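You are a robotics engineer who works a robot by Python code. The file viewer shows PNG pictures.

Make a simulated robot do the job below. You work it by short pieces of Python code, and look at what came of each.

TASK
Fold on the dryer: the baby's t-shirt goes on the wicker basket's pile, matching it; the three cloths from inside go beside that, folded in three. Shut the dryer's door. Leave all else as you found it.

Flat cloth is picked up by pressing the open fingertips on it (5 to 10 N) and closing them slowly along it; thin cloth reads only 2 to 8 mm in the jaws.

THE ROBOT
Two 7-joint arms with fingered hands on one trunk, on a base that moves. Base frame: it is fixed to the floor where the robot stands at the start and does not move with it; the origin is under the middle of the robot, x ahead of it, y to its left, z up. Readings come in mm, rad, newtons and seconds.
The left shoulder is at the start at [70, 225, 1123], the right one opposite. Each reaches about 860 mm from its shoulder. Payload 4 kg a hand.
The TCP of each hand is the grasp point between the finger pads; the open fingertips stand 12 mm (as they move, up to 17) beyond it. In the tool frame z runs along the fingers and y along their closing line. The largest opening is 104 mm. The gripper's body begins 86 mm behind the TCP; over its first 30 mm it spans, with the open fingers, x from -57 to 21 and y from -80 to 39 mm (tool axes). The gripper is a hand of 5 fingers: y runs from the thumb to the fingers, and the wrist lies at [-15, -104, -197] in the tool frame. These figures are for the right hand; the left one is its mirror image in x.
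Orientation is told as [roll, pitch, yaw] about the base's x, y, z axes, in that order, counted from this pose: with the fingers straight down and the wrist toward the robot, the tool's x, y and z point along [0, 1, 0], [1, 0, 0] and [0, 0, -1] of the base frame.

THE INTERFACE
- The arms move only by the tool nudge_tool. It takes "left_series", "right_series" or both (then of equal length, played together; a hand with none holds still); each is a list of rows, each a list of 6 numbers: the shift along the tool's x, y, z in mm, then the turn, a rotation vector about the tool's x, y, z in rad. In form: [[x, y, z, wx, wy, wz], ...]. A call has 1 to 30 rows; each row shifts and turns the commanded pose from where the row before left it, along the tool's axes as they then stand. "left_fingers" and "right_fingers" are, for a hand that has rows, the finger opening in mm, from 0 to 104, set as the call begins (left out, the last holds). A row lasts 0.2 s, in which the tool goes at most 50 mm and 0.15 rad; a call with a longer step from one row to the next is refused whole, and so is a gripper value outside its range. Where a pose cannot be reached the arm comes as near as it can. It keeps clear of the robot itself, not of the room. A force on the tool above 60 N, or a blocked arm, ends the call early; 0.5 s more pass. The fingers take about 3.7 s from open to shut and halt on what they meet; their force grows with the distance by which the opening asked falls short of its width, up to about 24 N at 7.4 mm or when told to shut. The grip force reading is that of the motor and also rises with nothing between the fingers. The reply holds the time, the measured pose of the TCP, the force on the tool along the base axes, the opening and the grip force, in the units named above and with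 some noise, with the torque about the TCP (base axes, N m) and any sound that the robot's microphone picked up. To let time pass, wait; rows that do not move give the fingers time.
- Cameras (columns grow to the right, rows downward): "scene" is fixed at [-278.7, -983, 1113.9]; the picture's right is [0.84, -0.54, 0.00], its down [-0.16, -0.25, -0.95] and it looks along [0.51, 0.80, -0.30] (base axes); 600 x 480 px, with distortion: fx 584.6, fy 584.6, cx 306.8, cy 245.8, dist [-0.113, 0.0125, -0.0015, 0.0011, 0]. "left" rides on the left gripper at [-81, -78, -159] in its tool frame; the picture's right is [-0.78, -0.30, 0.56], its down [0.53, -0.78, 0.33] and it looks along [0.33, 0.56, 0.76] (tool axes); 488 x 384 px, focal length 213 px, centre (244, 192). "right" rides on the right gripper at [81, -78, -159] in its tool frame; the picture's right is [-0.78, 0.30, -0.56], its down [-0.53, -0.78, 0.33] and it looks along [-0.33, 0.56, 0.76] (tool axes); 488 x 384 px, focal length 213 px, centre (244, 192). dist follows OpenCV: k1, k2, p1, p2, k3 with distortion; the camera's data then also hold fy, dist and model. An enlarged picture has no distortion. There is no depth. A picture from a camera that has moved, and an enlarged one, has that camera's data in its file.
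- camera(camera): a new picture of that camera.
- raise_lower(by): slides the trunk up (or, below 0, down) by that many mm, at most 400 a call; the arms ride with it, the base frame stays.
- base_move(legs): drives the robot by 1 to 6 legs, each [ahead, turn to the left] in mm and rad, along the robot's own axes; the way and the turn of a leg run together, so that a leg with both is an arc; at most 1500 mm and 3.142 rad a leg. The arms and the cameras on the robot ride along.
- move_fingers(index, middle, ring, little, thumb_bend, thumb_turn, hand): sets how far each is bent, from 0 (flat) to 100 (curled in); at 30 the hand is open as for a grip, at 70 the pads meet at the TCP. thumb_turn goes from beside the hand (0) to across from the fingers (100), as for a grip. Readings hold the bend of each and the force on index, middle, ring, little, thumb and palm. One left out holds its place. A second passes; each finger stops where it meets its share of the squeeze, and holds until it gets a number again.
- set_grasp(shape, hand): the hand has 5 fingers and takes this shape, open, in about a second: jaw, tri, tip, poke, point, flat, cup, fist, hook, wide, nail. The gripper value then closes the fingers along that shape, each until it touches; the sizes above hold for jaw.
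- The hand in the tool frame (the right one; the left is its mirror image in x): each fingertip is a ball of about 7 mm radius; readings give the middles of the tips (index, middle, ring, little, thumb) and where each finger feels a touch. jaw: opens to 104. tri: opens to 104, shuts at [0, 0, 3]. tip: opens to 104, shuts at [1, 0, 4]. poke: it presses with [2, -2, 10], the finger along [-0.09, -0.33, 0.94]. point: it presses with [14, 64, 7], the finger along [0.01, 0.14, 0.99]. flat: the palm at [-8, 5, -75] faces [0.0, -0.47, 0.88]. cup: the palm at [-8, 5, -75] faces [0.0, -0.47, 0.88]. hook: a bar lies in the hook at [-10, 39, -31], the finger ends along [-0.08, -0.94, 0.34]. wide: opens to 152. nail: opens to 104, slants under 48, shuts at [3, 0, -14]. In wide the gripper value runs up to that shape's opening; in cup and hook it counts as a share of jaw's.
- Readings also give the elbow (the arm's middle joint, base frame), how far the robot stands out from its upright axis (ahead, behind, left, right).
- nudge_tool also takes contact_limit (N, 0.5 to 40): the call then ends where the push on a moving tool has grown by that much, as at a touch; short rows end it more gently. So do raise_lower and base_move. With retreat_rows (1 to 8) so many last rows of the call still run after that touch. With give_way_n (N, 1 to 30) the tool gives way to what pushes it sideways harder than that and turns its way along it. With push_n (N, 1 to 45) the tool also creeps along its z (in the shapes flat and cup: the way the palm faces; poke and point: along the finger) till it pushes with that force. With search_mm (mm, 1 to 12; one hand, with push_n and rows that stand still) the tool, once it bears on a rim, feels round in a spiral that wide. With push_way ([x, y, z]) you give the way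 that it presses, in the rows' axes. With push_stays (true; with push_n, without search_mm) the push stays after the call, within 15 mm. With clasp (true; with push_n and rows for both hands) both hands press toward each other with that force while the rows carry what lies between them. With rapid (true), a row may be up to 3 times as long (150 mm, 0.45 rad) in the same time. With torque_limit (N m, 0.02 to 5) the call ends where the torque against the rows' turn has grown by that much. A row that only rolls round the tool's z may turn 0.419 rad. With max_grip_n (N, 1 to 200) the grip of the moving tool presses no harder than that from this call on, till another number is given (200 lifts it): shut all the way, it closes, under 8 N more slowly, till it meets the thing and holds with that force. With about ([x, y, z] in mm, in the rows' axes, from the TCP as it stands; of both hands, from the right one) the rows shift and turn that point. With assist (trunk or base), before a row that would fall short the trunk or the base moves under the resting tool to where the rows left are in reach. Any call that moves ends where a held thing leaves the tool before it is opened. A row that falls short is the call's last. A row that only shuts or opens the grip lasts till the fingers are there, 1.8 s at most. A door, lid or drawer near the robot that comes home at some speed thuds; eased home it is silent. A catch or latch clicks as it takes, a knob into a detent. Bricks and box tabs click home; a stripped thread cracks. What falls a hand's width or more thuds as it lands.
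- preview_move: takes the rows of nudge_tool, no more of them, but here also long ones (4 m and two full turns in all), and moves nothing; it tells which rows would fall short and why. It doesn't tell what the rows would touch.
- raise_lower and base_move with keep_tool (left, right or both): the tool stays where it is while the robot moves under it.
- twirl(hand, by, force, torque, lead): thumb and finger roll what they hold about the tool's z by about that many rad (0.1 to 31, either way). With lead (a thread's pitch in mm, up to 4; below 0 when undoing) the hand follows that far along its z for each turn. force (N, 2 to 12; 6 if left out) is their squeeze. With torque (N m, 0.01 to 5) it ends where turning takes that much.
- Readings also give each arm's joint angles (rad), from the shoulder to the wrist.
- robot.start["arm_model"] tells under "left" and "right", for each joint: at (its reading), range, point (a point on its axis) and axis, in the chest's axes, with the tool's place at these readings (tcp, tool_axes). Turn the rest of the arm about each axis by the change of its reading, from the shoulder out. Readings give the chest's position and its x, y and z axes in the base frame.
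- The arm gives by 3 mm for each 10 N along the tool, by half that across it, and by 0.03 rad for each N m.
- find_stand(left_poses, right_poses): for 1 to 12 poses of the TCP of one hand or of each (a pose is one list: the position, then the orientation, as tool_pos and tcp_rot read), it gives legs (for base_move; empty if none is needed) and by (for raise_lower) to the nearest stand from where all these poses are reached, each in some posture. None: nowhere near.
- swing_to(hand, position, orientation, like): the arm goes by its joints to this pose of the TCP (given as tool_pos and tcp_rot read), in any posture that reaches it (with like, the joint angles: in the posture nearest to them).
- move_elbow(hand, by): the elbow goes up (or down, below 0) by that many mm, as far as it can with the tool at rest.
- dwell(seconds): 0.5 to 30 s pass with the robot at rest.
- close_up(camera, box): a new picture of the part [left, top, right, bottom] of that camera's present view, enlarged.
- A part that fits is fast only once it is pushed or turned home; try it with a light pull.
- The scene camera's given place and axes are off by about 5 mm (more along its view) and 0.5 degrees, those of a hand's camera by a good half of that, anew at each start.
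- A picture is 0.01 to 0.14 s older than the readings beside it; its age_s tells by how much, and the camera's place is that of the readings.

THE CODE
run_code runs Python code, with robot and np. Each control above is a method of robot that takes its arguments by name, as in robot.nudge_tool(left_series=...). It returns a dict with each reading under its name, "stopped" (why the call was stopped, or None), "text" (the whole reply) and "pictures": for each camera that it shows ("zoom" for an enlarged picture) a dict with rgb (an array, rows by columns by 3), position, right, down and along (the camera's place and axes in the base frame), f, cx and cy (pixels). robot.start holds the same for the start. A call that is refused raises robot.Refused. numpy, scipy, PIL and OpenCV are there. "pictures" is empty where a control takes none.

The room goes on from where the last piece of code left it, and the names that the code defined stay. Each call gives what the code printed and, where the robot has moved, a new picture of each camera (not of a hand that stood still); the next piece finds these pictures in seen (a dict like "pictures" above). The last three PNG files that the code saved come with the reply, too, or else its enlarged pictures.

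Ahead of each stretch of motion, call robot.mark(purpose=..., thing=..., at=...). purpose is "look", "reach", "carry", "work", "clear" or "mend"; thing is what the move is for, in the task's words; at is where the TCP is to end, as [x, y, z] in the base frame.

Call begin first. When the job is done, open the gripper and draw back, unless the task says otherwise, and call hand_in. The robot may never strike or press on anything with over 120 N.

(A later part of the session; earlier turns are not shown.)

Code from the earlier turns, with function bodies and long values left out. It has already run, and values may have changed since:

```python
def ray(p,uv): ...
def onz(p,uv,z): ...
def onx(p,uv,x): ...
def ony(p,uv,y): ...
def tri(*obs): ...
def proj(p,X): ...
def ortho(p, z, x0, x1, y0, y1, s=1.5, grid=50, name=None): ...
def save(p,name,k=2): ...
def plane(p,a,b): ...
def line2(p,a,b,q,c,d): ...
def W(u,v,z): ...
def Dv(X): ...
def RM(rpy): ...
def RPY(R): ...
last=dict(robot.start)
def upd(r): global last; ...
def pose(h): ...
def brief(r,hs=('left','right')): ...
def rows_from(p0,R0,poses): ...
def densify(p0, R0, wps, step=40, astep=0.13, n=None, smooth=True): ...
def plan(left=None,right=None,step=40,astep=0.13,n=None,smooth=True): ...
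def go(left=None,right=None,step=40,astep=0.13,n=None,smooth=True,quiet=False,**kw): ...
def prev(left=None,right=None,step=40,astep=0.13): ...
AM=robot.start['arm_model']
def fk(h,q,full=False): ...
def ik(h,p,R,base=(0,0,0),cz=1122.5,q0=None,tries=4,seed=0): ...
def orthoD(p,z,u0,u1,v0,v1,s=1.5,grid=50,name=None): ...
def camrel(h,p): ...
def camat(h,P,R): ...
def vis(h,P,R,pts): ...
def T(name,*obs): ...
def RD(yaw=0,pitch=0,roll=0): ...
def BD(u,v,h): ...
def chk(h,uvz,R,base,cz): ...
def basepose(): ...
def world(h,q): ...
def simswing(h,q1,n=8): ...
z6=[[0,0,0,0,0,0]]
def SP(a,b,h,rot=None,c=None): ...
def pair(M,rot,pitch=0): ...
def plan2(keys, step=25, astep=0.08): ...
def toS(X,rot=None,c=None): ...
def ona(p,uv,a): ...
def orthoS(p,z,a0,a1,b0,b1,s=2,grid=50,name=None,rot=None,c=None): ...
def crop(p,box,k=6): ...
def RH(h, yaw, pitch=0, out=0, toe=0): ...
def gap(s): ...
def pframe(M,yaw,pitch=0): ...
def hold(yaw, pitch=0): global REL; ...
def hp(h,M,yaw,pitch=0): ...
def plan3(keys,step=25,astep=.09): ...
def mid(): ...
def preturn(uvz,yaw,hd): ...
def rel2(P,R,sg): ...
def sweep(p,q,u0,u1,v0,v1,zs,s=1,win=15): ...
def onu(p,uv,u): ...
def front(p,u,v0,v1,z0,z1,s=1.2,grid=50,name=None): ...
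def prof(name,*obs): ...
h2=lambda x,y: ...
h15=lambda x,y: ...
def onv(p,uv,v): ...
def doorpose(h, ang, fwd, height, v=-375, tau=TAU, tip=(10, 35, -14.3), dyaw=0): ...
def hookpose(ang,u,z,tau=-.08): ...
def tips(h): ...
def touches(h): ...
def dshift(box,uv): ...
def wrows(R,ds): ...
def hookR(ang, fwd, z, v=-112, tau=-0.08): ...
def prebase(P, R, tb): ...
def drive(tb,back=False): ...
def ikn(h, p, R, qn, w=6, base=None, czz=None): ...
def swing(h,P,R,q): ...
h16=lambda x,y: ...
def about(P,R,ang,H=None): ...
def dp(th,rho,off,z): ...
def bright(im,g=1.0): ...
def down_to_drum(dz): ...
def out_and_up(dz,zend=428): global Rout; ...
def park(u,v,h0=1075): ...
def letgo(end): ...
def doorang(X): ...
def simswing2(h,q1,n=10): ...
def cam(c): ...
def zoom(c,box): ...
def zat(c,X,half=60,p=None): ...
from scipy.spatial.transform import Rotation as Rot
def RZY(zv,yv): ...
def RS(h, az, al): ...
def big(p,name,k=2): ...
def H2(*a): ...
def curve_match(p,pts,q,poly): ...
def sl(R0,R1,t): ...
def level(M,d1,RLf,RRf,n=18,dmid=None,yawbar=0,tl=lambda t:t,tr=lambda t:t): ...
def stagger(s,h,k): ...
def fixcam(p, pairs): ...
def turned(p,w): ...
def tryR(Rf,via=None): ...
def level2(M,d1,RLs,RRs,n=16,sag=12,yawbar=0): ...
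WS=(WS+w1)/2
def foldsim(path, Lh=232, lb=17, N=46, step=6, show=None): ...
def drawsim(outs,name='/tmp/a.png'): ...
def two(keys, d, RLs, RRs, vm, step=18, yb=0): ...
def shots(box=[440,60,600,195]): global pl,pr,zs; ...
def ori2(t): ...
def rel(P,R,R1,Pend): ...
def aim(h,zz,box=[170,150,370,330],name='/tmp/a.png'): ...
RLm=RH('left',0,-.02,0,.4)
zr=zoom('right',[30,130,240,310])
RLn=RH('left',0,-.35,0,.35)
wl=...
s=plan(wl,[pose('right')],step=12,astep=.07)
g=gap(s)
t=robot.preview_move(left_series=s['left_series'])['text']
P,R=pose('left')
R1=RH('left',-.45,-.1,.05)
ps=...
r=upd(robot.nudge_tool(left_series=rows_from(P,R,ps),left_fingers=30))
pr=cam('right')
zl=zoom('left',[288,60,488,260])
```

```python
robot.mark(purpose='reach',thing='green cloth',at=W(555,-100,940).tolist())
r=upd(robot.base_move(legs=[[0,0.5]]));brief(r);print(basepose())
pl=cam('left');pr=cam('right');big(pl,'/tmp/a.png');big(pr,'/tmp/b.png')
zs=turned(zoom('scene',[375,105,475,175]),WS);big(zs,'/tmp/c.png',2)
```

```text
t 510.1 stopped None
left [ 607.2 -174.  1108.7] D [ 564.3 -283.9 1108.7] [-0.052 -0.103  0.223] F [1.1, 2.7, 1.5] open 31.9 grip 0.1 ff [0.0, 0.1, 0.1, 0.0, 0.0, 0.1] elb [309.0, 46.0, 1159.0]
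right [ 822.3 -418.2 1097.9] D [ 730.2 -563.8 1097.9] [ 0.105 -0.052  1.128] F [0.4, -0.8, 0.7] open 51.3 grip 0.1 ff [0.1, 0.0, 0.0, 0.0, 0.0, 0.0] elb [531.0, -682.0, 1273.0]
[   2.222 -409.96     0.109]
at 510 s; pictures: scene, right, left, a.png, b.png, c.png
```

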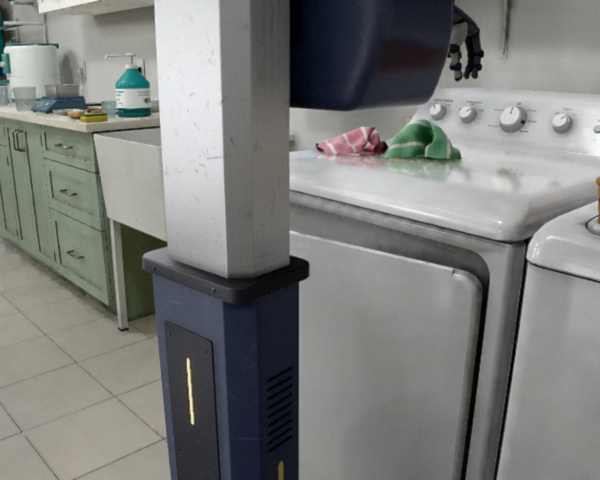

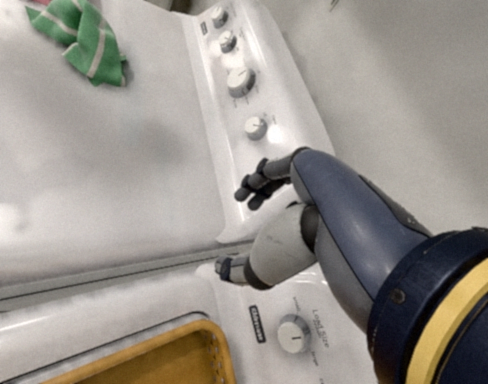

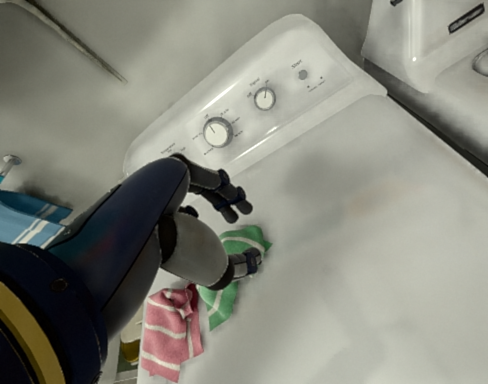

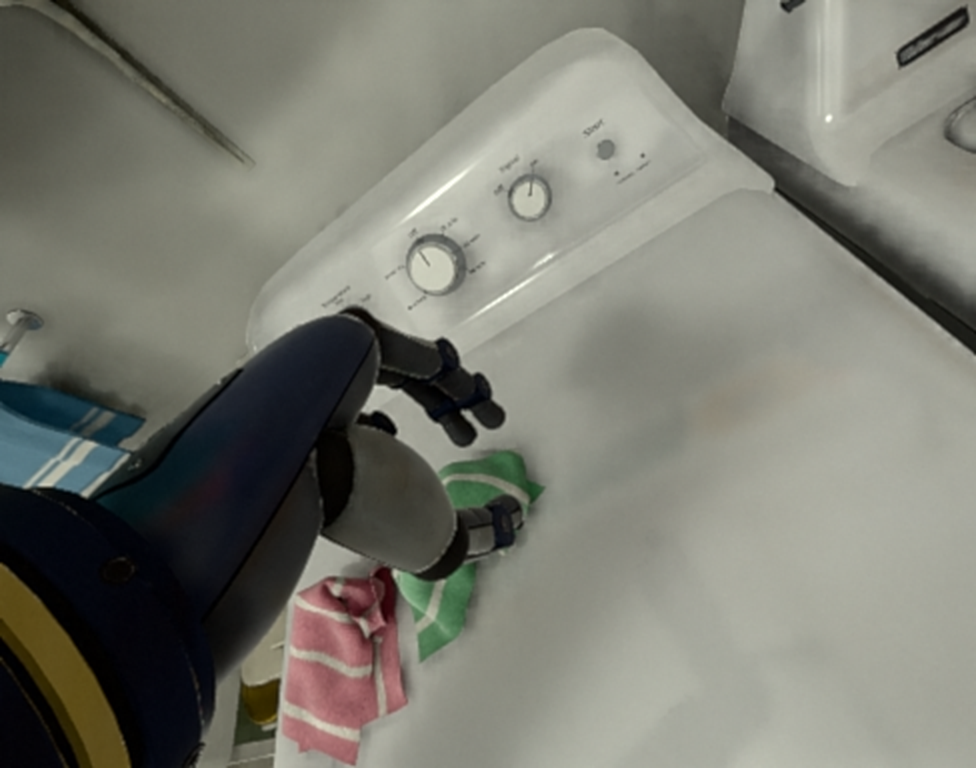

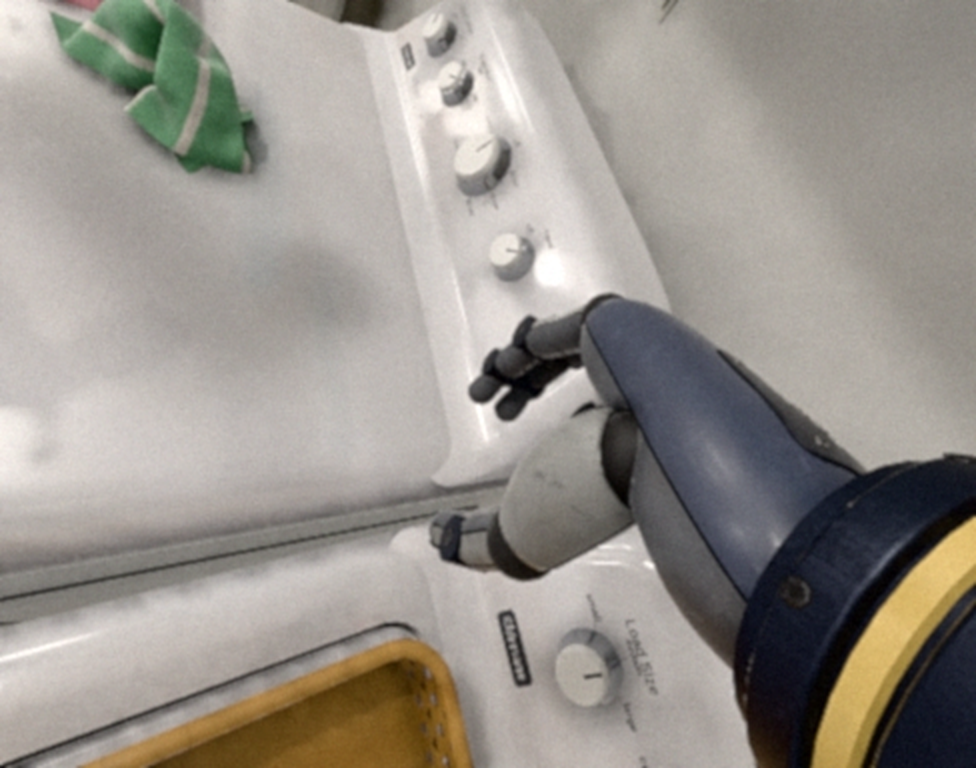

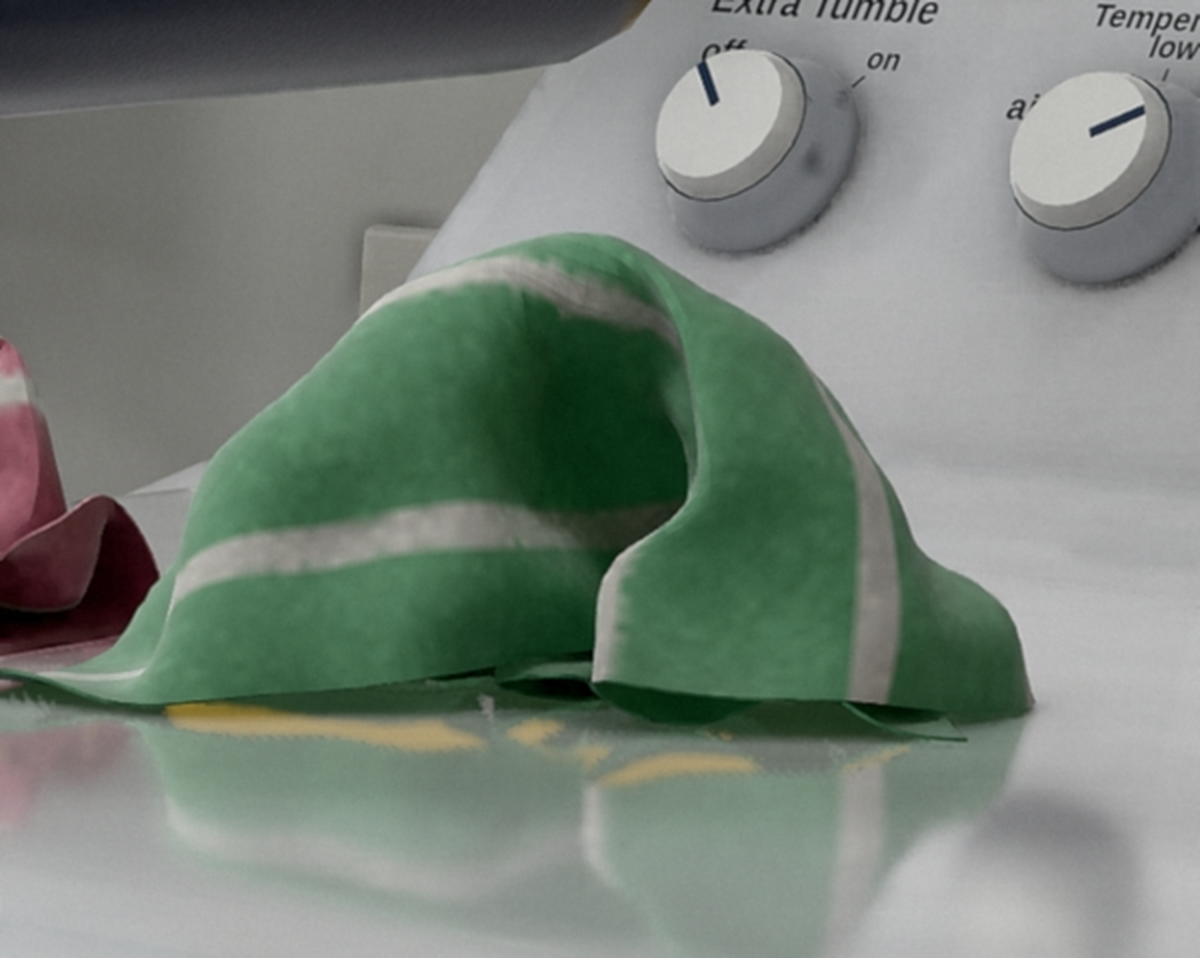

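```python
zl=zoom('left',[130,250,280,384]);zr=zoom('right',[10,0,140,100])
orthoD(zl,925,460,680,-220,60,s=3.4,grid=20,name='/tmp/a.png');big(zr,'/tmp/b.png');big(zl,'/tmp/c.png')
```

```text
at 510 s; pictures: a.png, b.png, c.png
```

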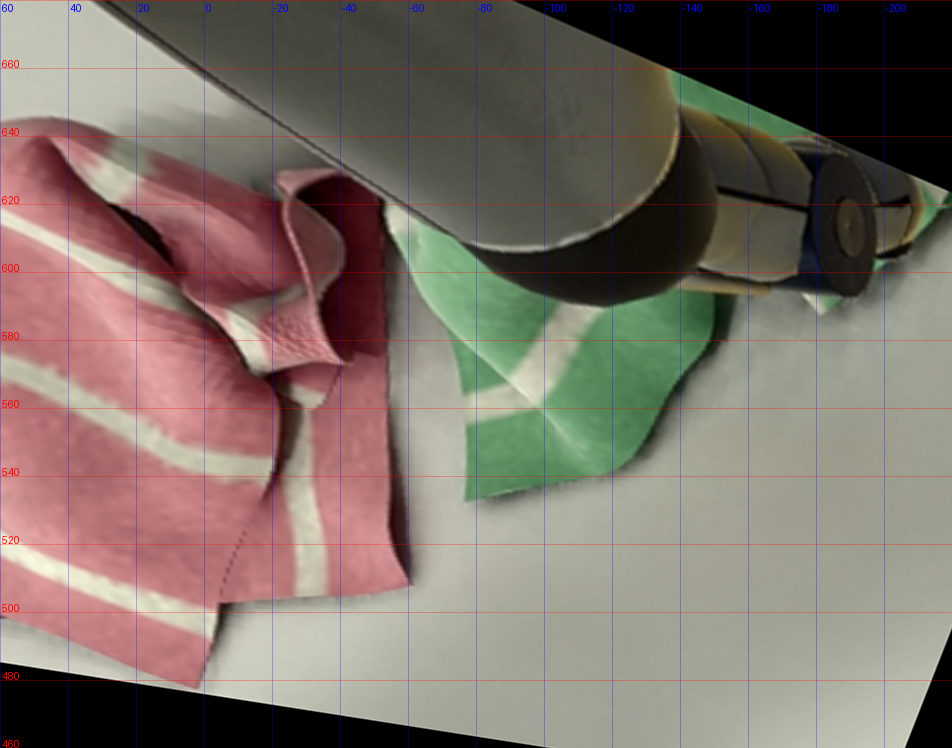

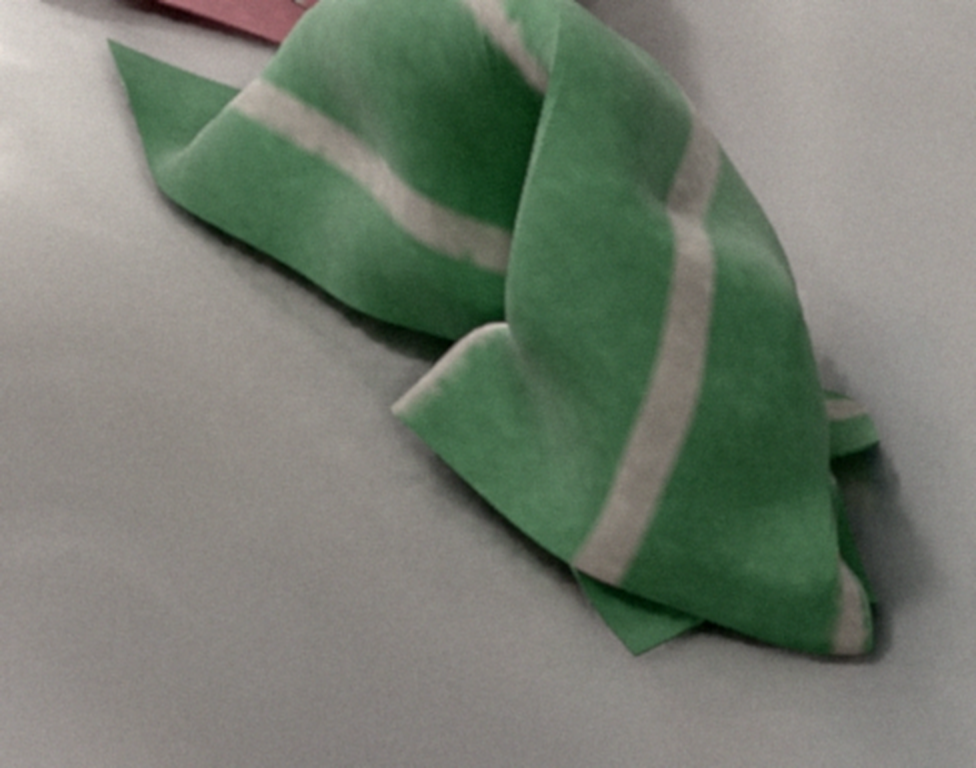

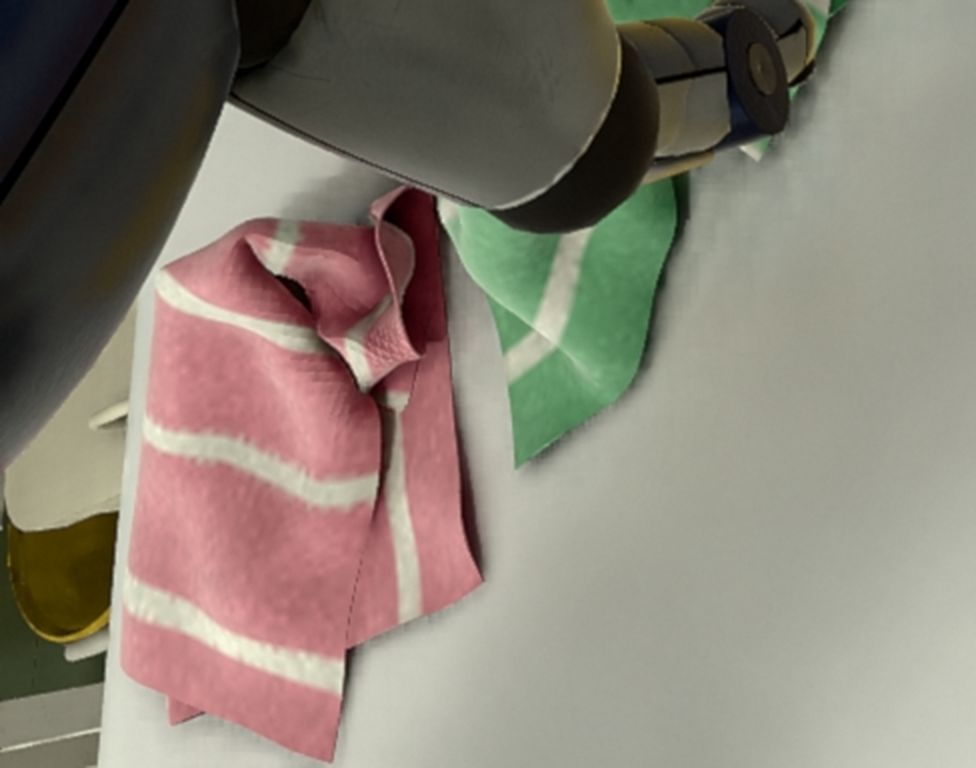

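```python
print(last['right_joint angles'],last['left_joint angles'])
RLg=RH('left',-.7,-.02,0)
wl=[(W(555,-150,1070),RH('left',-.45,-.05,0)),(W(553,-97,1010),RLg),(W(553,-96,962),RLg)]
wr=[(W(640,-540,1110),RH('right',.3,-.15,.3)),(W(560,-470,1120),RH('right',-.2,-.3,.55))]
s=plan(wl,wr,step=24,astep=.11);g=gap(s);t=robot.preview_move(**s)['text'];print(g.min(),t[:160])
if t.startswith('every') and g.min()>10:
    r=upd(robot.nudge_tool(**s,left_fingers=30,right_fingers=22));brief(r);print(tips('left')[[0,1,4]],last['right_joint angles'])
    zl=aim('left',926)
```

```text
[1.634, 0.614, -1.592, 0.869, 2.089, -1.093, -0.651] [1.206, 0.48, -1.005, 1.906, 0.696, -1.644, 1.035]
231.0 every row is in reach
left fingertips at the last pose, as now bent (base frame): [[576.0, -10.0, 958.0], [585.0, 5.0, 959.0], [566.0, 34.0, 1018.0], [571.0, 45
t 513.6 stopped None
left [560.9   9.2 961.8] D [552.8 -95.2 961.8] [ 0.    -0.024 -0.508] F [1.0, 2.3, 2.1] open 31.9 grip 0.0 ff [0.0, 0.0, 0.0, 0.0, 0.0, 0.1] elb [167.0, 124.0, 1133.0]
right [ 637.3 -356.3 1119.3] D [ 559.9 -468.6 1119.3] [ 0.552 -0.304 -0.012] F [1.0, -1.9, 1.3] open 22.2 grip 0.2 ff [0.0, 0.1, 0.0, 0.1, 0.0, 0.0] elb [488.0, -780.0, 1274.0]
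[[ 564.2 -115.6  958. ]
 [ 575.6 -102.6  959.6]
 [ 535.6  -80.6  960.1]] [1.672, 0.937, -1.74, 2.276, 0.476, -1.152, 2.068]
at 514 s; pictures: scene, right, left, a.png
```

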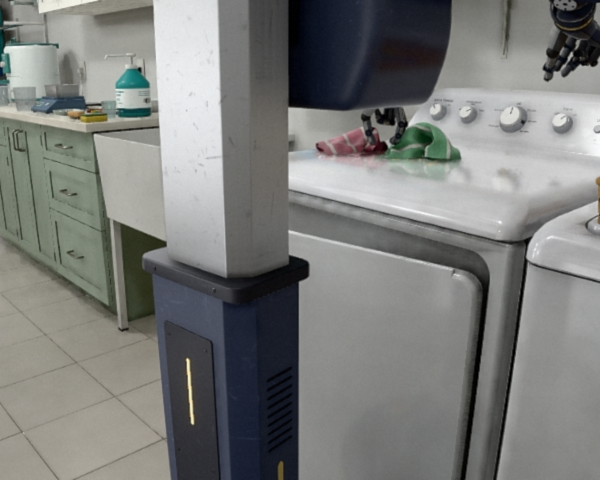

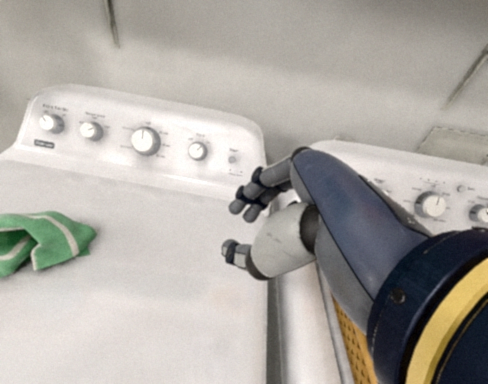

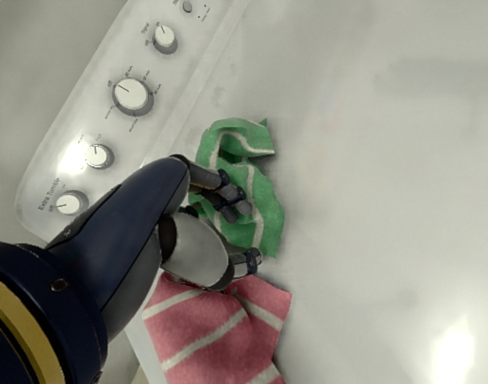

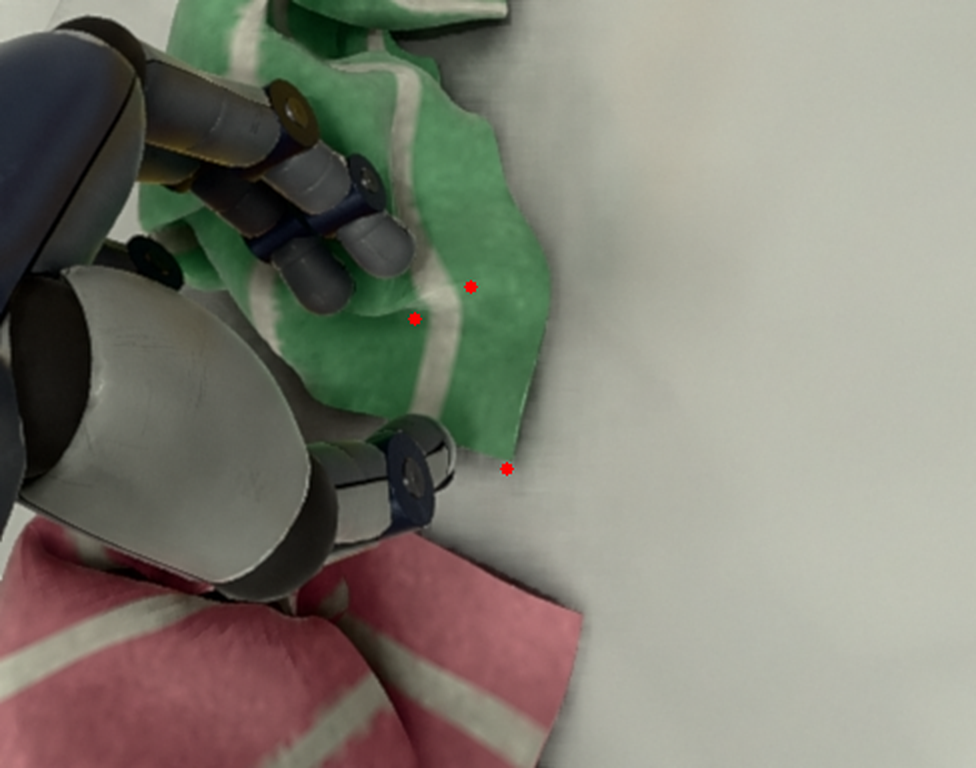

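```python
r=go(left=[(W(555,-99.5,945),RLg)],step=9,quiet=True)
r=upd(robot.nudge_tool(left_series=[[0,0,2,0,0,0]]*2+z6*6,push_n=9));brief(r,['left'])
if last['left_wrist_force'][2]>6.5:
    r=upd(robot.nudge_tool(left_series=z6*7,push_n=9,left_fingers=0));brief(r,['left']);print(last['left_fingertips'])
zl=zoom('left',[180,170,330,300]);big(zl,'/tmp/a.png')
```

```text
t 517.2 stopped None
left [564.6   4.8 935.2] D [ 555.6 -100.2  935.2] [ 0.002 -0.016 -0.515] F [-0.8, 2.3, 8.1] open 25.8 grip 1.5 ff [0.1, 0.0, 0.1, 0.1, 6.5, 0.1] elb [172.0, 118.0, 1121.0]
t 519.4 stopped None
left [565.2   4.2 934.4] D [ 556.1 -101.   934.4] [ 0.002 -0.024 -0.515] F [-1.4, 1.1, 9.9] open 8.2 grip 14.9 ff [0.0, 0.0, 0.0, 0.0, 0.1, 0.0] elb [171.0, 118.0, 1121.0]
[[-9.1, 8.4, 3.4], [8.6, 7.7, 1.9], [25.2, -4.2, -64.7], [36.4, -5.3, -70.1], [-1.1, -5.9, 0.4]]
at 519 s; pictures: scene, left, a.png
```

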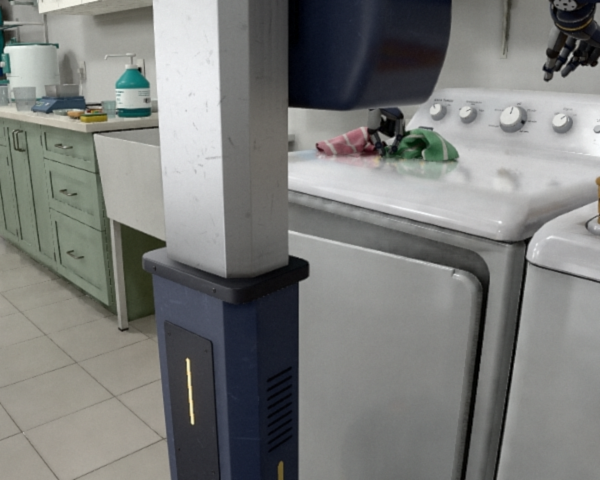

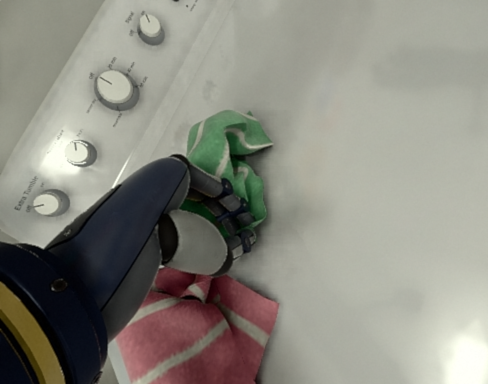

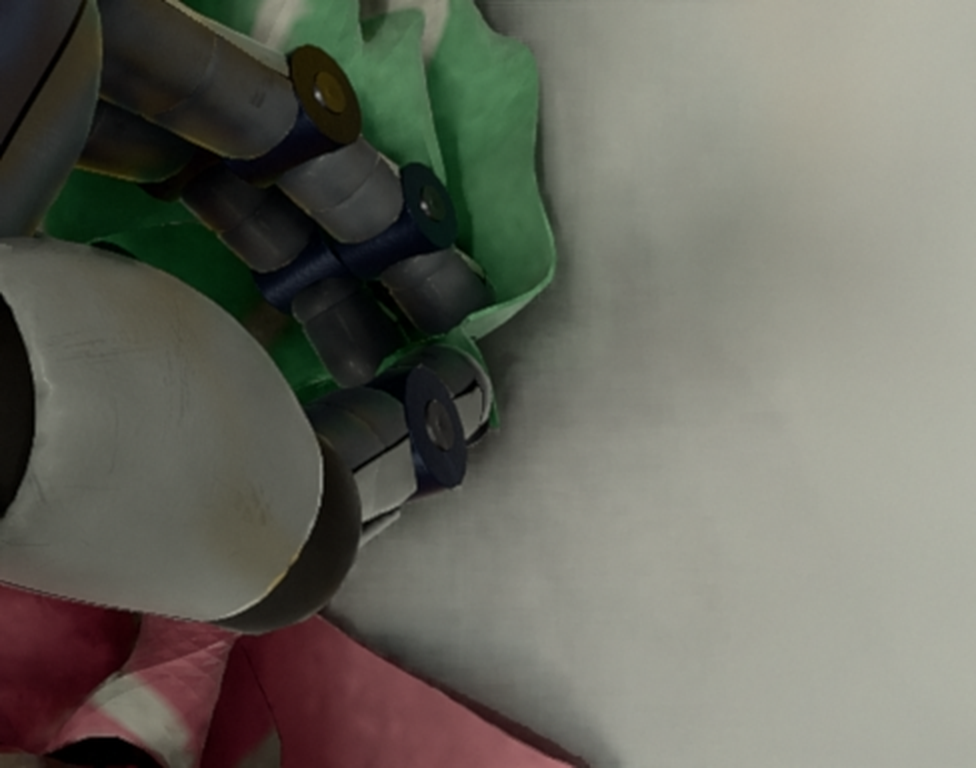

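```python
wl=[(W(558,-103,955),RLg),(W(590,-140,1060),RH('left',-.6,-.05,0)),(W(590,-205,1200),RH('left',0,-.15,0)),(W(575,-270,1252),RH('left',1.0,-.2,0))]
wr=[(W(495,-375,1115),RS('right',.65,1.05))]
sl_=plan(wl,None,step=26,astep=.12)['left_series'];sr_=plan(None,wr,step=20,astep=.09)['right_series']
n=len(sl_);s={'left_series':list(sl_),'right_series':z6*(n-len(sr_))+list(sr_)}
g=gap(s);print(n,g);t=robot.preview_move(**s)['text'];print(t[:200])
if g.min()>10 and t.startswith('every'):
    robot.mark(purpose='work',thing='green cloth',at=W(575,-270,1252).tolist())
    r=upd(robot.nudge_tool(**s));brief(r);print(last['left_fingertips'],last['right_joint angles'],last['left_joint angles'])
    upd(robot.dwell(seconds=2));shots([420,0,600,180])
```

```text
20 [310. 293. 277. 262. 247. 227. 204. 182. 162. 146. 128. 113. 103. 100. 105. 103.  96.  96. 104. 116.]
every row is in reach
left fingertips at the last pose, as now bent (base frame): [[626.0, -154.0, 1245.0], [610.0, -147.0, 1246.0], [587.0, -165.0, 1310.0], [575.0, -162.0, 1314.0], [614.0, -164.0, 1
t 523.8 stopped stopped in row 11 (right hand): the arm was blocked (forearm on something outside); the commanded pose is now the measured one
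left [ 614.2  -76.4 1161. ] D [ 589.3 -189.3 1161. ] [ 0.    -0.122  0.035] F [-0.6, -0.6, 2.7] open 7.3 grip 14.3 ff [0.0, 0.0, 0.0, 0.1, 0.0, 0.1] elb [267.0, 95.0, 1195.0]
right [ 637.9 -359.1 1121.2] D [ 560.  -471.4 1121.2] [ 0.546 -0.304 -0.012] F [0.4, -1.7, 3.2] open 22.2 grip 0.0 ff [0.1, 0.0, 0.1, 0.0, 0.0, 0.1] elb [446.0, -715.0, 1053.0]
[[-8.7, 8.8, 2.8], [8.7, 7.2, 1.9], [25.2, -4.2, -64.7], [36.4, -5.3, -70.1], [-1.1, -5.9, 0.4]] [0.693, 0.609, -0.579, 2.274, 0.353, -1.492, 1.304] [1.293, 0.686, -0.913, 1.794, 0.958, -1.475, 0.634]
at 526 s; pictures: scene, left, c.png, a.png, b.png
```

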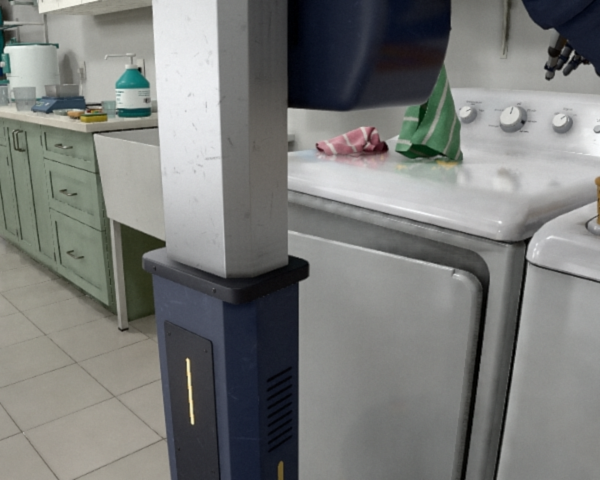

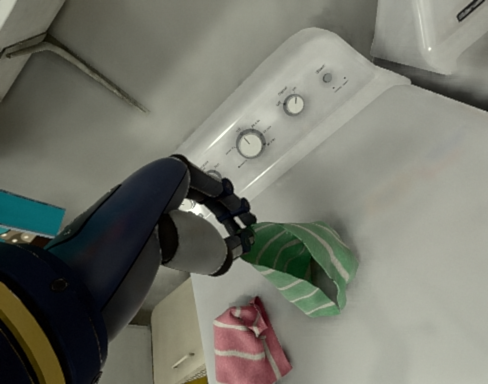

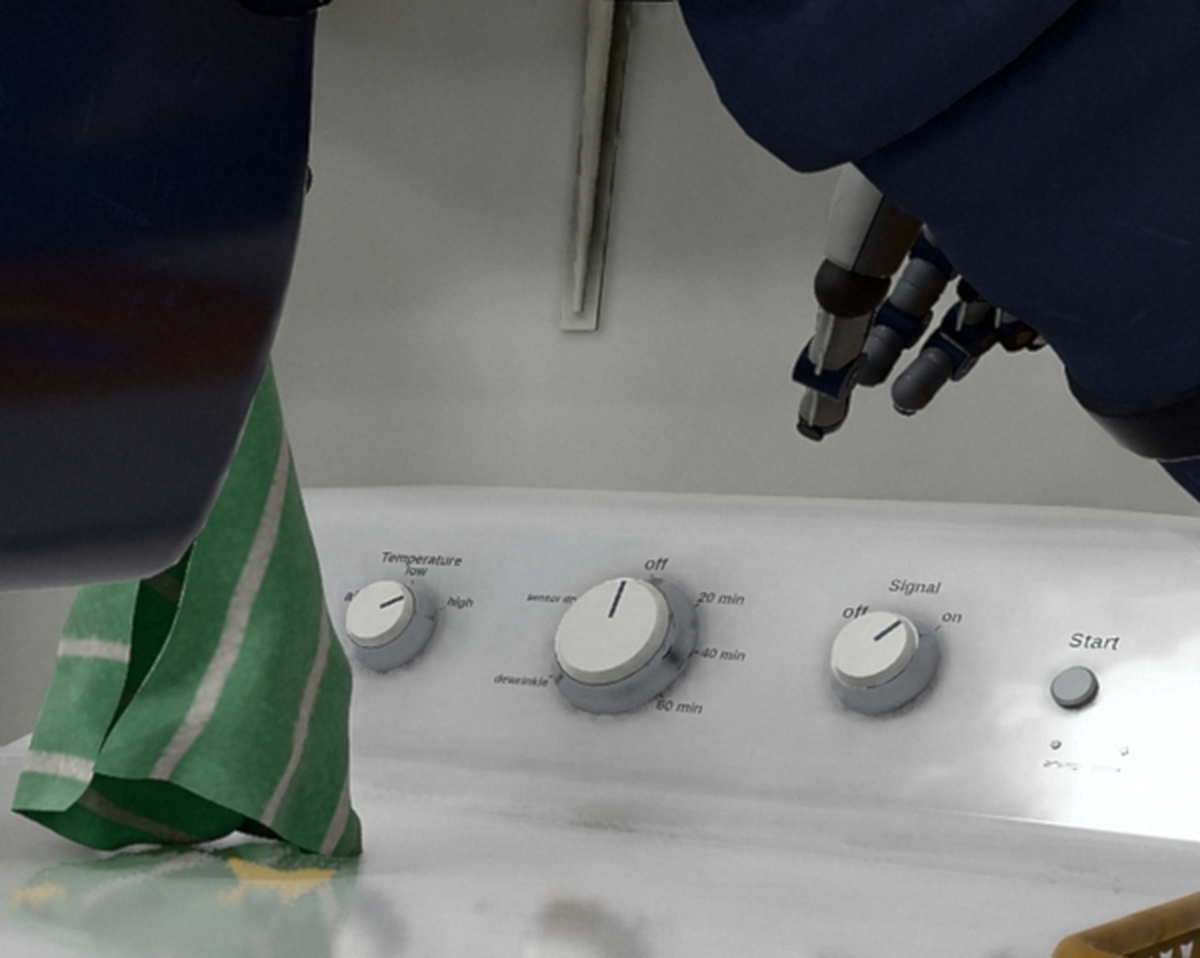

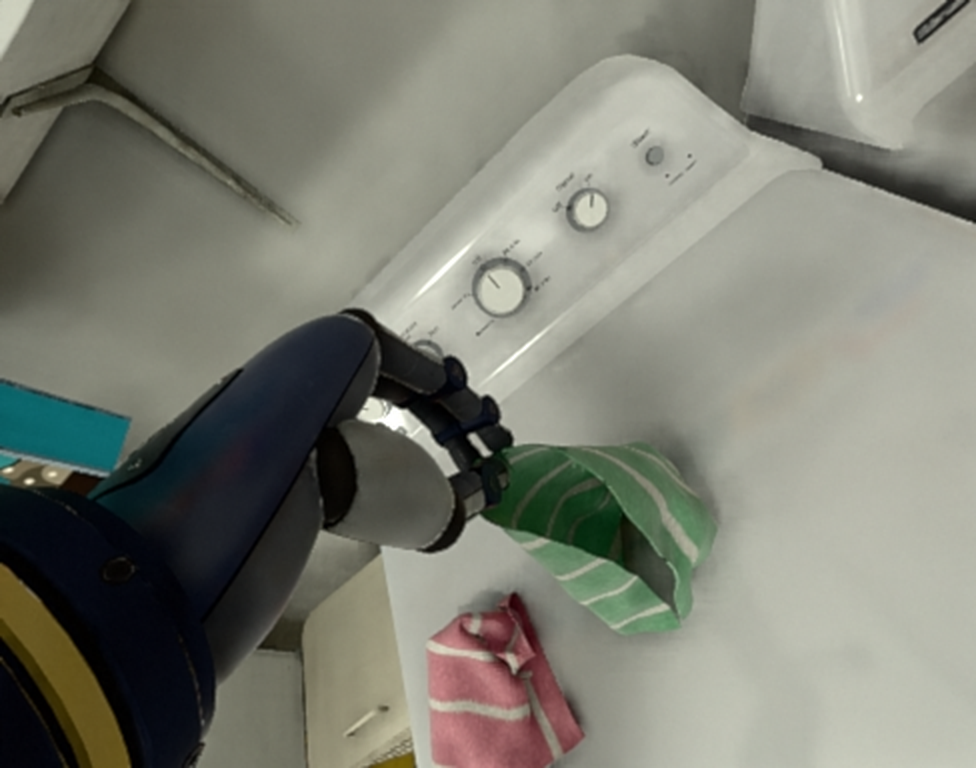

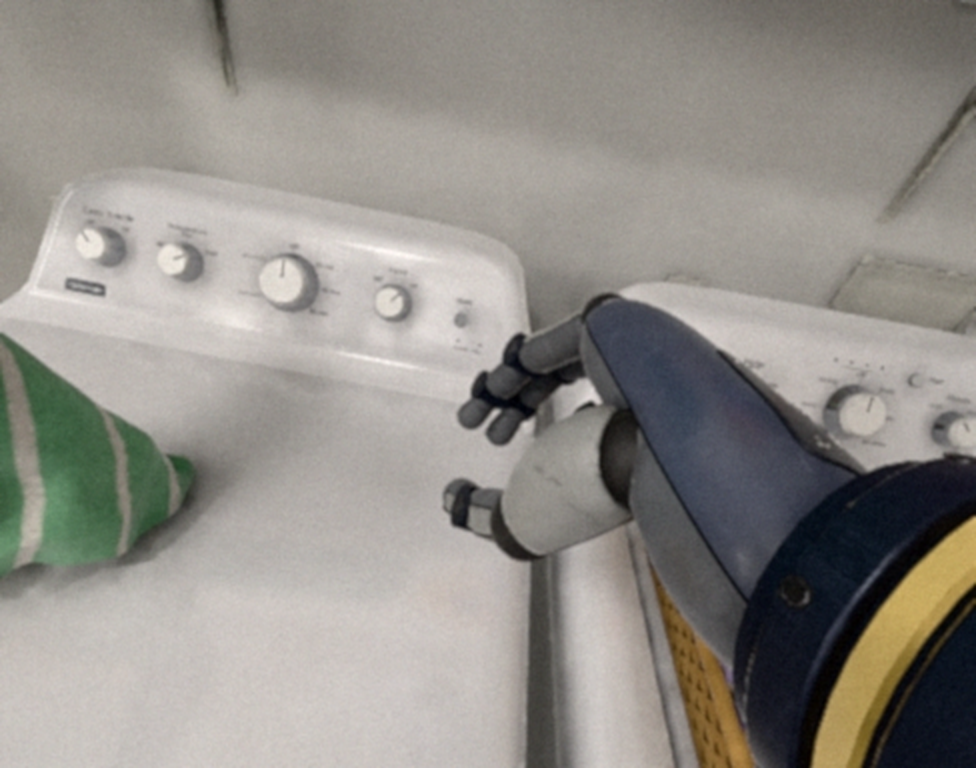

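```python
print(Dv(last['right_elbow']).round(), r['text'][-700:])
robot.mark(purpose='mend',thing='wicker basket',at=pose('right')[0].tolist())
r=upd(robot.move_elbow(hand='right',by=200));brief(r,['right']);print(last['right_joint angles'],Dv(last['right_elbow']).round())
ps=cam('scene');zs=zoom('scene',[520,140,600,260]);big(zs,'/tmp/c.png',1)
big(cam('right'),'/tmp/b.png')
```

```text
[ 305. -784. 1053.] -18.7, 3.4]]
right_joint angles: [0.693, 0.609, -0.579, 2.274, 0.353, -1.492, 1.304]
right_elbow: [446.0, -715.0, 1053.0]
left joints allow a turn about the tool's z of: [2.269, -2.793]
right joints allow a turn about the tool's z of: [0.524, -4.363]
the right forearm leant on something, up to 29 N
trunk travel left (down, up): [-751.0, 189.0]
robot x, y, heading: [78.3, -402.4, 0.296]
stands out: [660.0, 270.0, 500.0, 480.0]
chest position: [77.0, -404.7, 1255.4]
chest axes: [[0.9552, 0.296, 0.0007], [-0.296, 0.9552, -0.0005], [-0.0008, 0.0003, 1.0]]
stops so far: 4
stopped in row 11 (right hand): the arm was blocked (forearm on something outside); the commanded pose is now the measured one
t 528.2 stopped None
right [ 638.4 -357.9 1121.3] D [ 560.7 -470.3 1121.3] [ 0.548 -0.304 -0.01 ] F [0.7, -2.0, 1.6] open 22.2 grip 0.1 ff [0.0, 0.0, 0.0, 0.0, 0.1, 0.0] elb [486.0, -783.0, 1254.0]
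[1.569, 0.949, -1.614, 2.274, 0.489, -1.182, 1.991] [ 332. -860. 1254.]
at 529 s; pictures: scene, c.png, b.png
```

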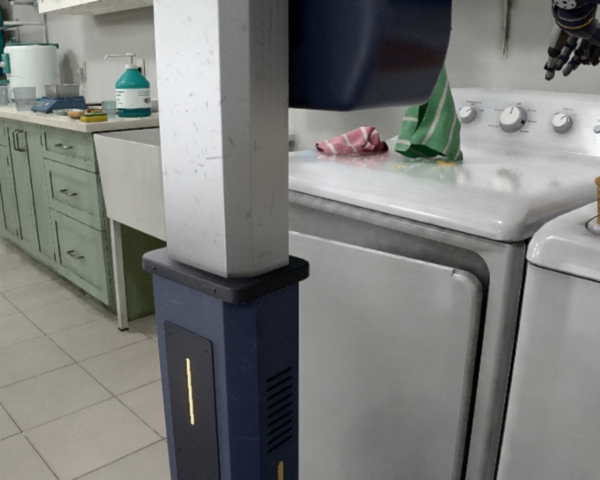

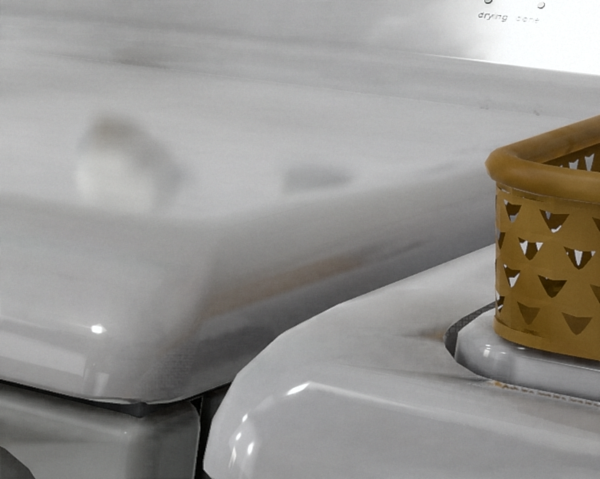

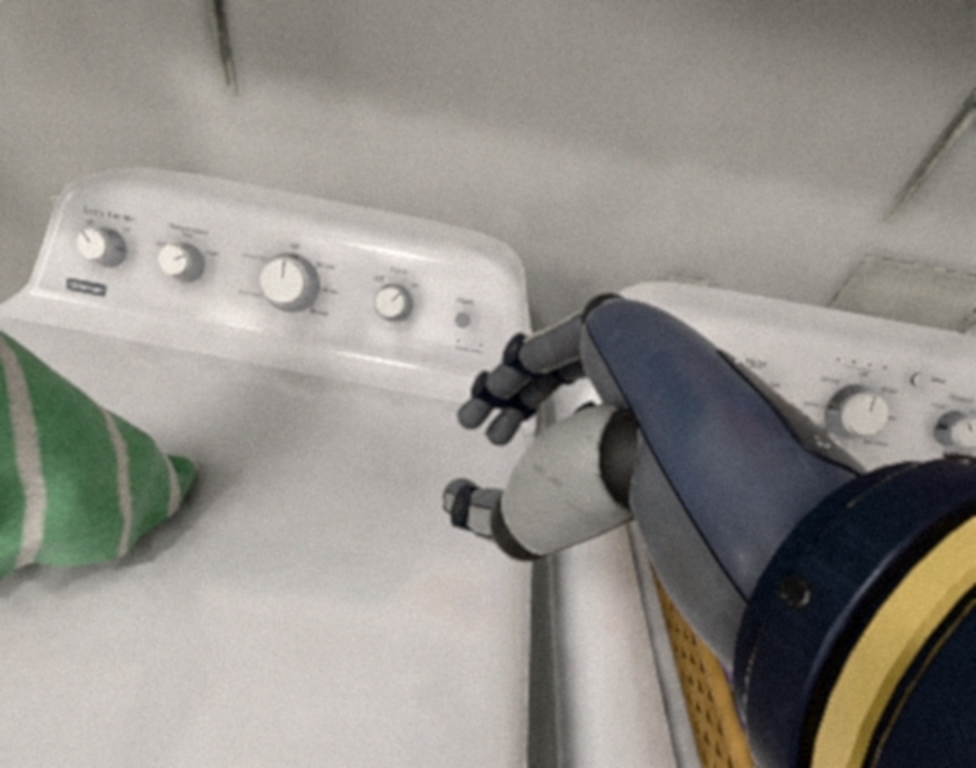

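```python
zs=zoom('scene',[440,60,600,195]);big(zs,'/tmp/c.png',2)
```

```text
at 529 s; pictures: c.png
```

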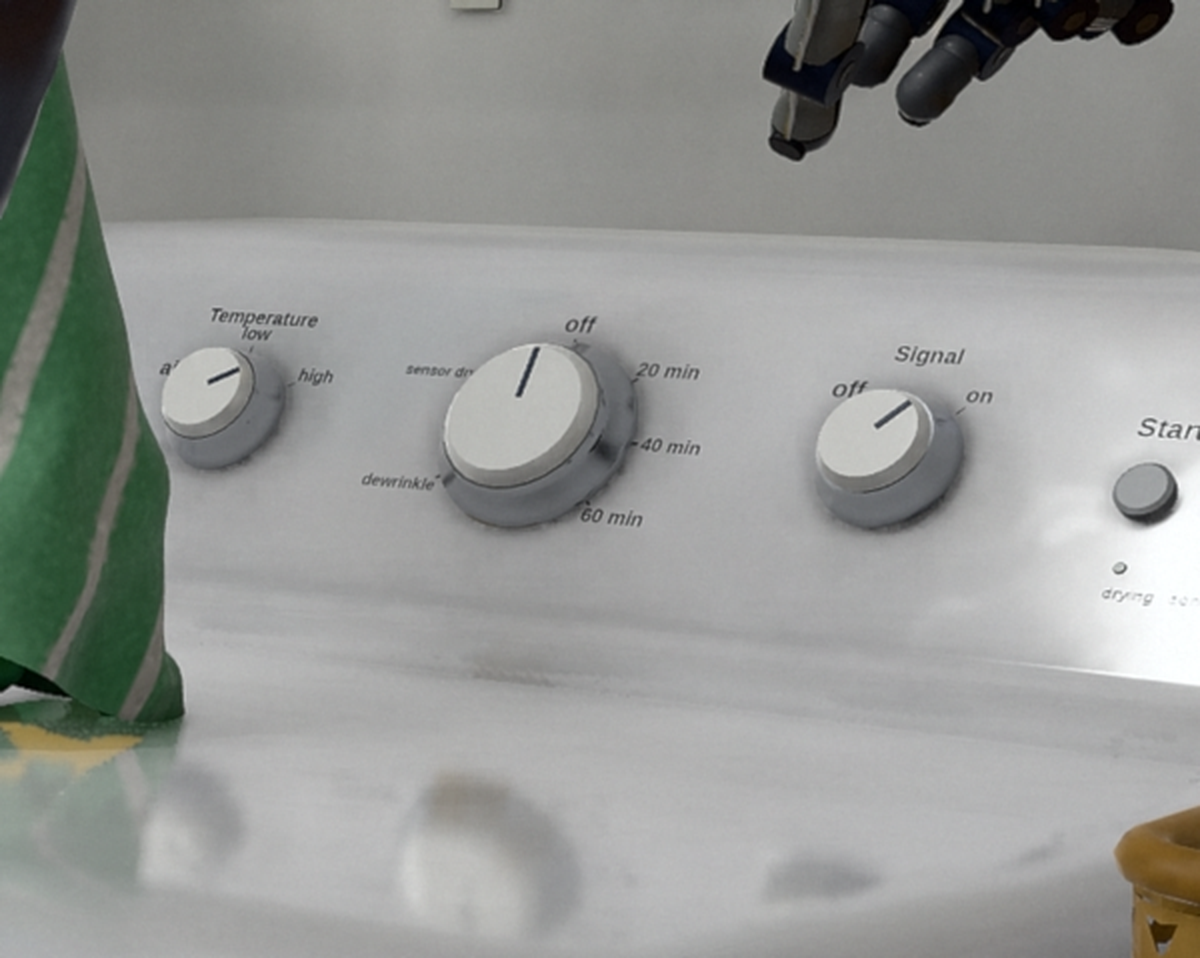

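```python
def elbows(s,h):
    # follow the rows from the present posture; gives the joint margin and elbow on the way
    P,R=pose(h);q=np.array(last[h+'_joint angles']);rg=np.array(AM[h]['range']);mm=9;zz=9e9;ee=0
    for row in s[h+'_series']:
        row=np.array(row,float);P=P+R@row[:3];R=R@Rot.from_rotvec(row[3:]).as_matrix()
        q,e,el=ikn(h,P,R,q);mm=min(mm,np.min(np.minimum(q-rg[:,0],rg[:,1]-q)));zz=min(zz,el[2]);ee=max(ee,e)
    print(h,'margin %.2f'%mm,'err %.1f'%ee,'lowest elbow',round(zz),'end q',q.round(2),el.round());return mm,zz
wl=[(W(590,-240,1225),RH('left',.3,-.15,0)),(W(585,-290,1252),RH('left',.95,-.2,0))]
wr=[(W(560,-430,1085),RS('right',1.35,1.0))]
s=plan(wl,wr,step=20,astep=.11);g=gap(s);print(g);t=robot.preview_move(**s)['text'];print(t[:100])
mr=elbows(s,'right');ml=elbows(s,'left')
```

```text
[134. 124. 118. 116. 115. 116. 118. 123. 130. 131. 131.]
every row is in reach
left fingertips at the last pose, as now bent (base frame): [[641.0, -173.0, 1
right margin 0.25 err 0.0 lowest elbow 1228 end q [ 1.44  0.99 -1.69  2.16  0.33 -0.72  2.46] [ 321. -867. 1228.]
left margin 0.06 err 0.1 lowest elbow 1206 end q [ 2.06  0.12 -1.71  1.37  1.27 -1.95  1.89] [ 336. -127. 1407.]
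at 529 s; pictures: scene
```

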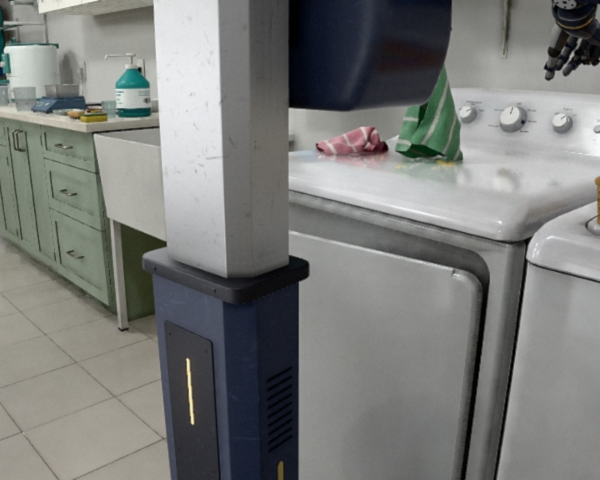

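```python
robot.mark(purpose='work',thing='green cloth',at=W(585,-290,1252).tolist())
r=upd(robot.nudge_tool(**s));brief(r);print(last['left_fingertips'],last['right_joint angles'],last['left_joint angles'])
upd(robot.dwell(seconds=2));shots([420,0,600,180])
```

```text
t 532.2 stopped None
left [ 629.  -177.2 1251.4] D [ 585.1 -291.  1251.4] [ 0.004 -0.204  1.135] F [0.2, 1.4, 1.5] open 7.2 grip 13.9 ff [0.1, 0.0, 0.0, 0.0, 0.1, 0.0] elb [361.0, -61.0, 1388.0]
right [ 630.1 -318.7 1084.3] D [ 559.9 -430.3 1084.3] [ 0.997 -0.002 -0.038] F [2.6, -0.8, 4.2] open 22.2 grip 0.0 ff [0.0, 0.1, 0.1, 0.0, 0.0, 0.0] elb [472.0, -795.0, 1202.0]
[[-9.1, 7.2, 3.9], [8.7, 7.2, 1.9], [25.2, -4.2, -64.7], [36.4, -5.3, -70.1], [-0.8, -5.9, 0.8]] [1.288, 0.986, -1.513, 2.166, 0.374, -0.763, 2.349] [1.986, 0.12, -1.618, 1.361, 1.166, -2.012, 1.854]
at 535 s; pictures: scene, right, left, c.png, a.png, b.png
```

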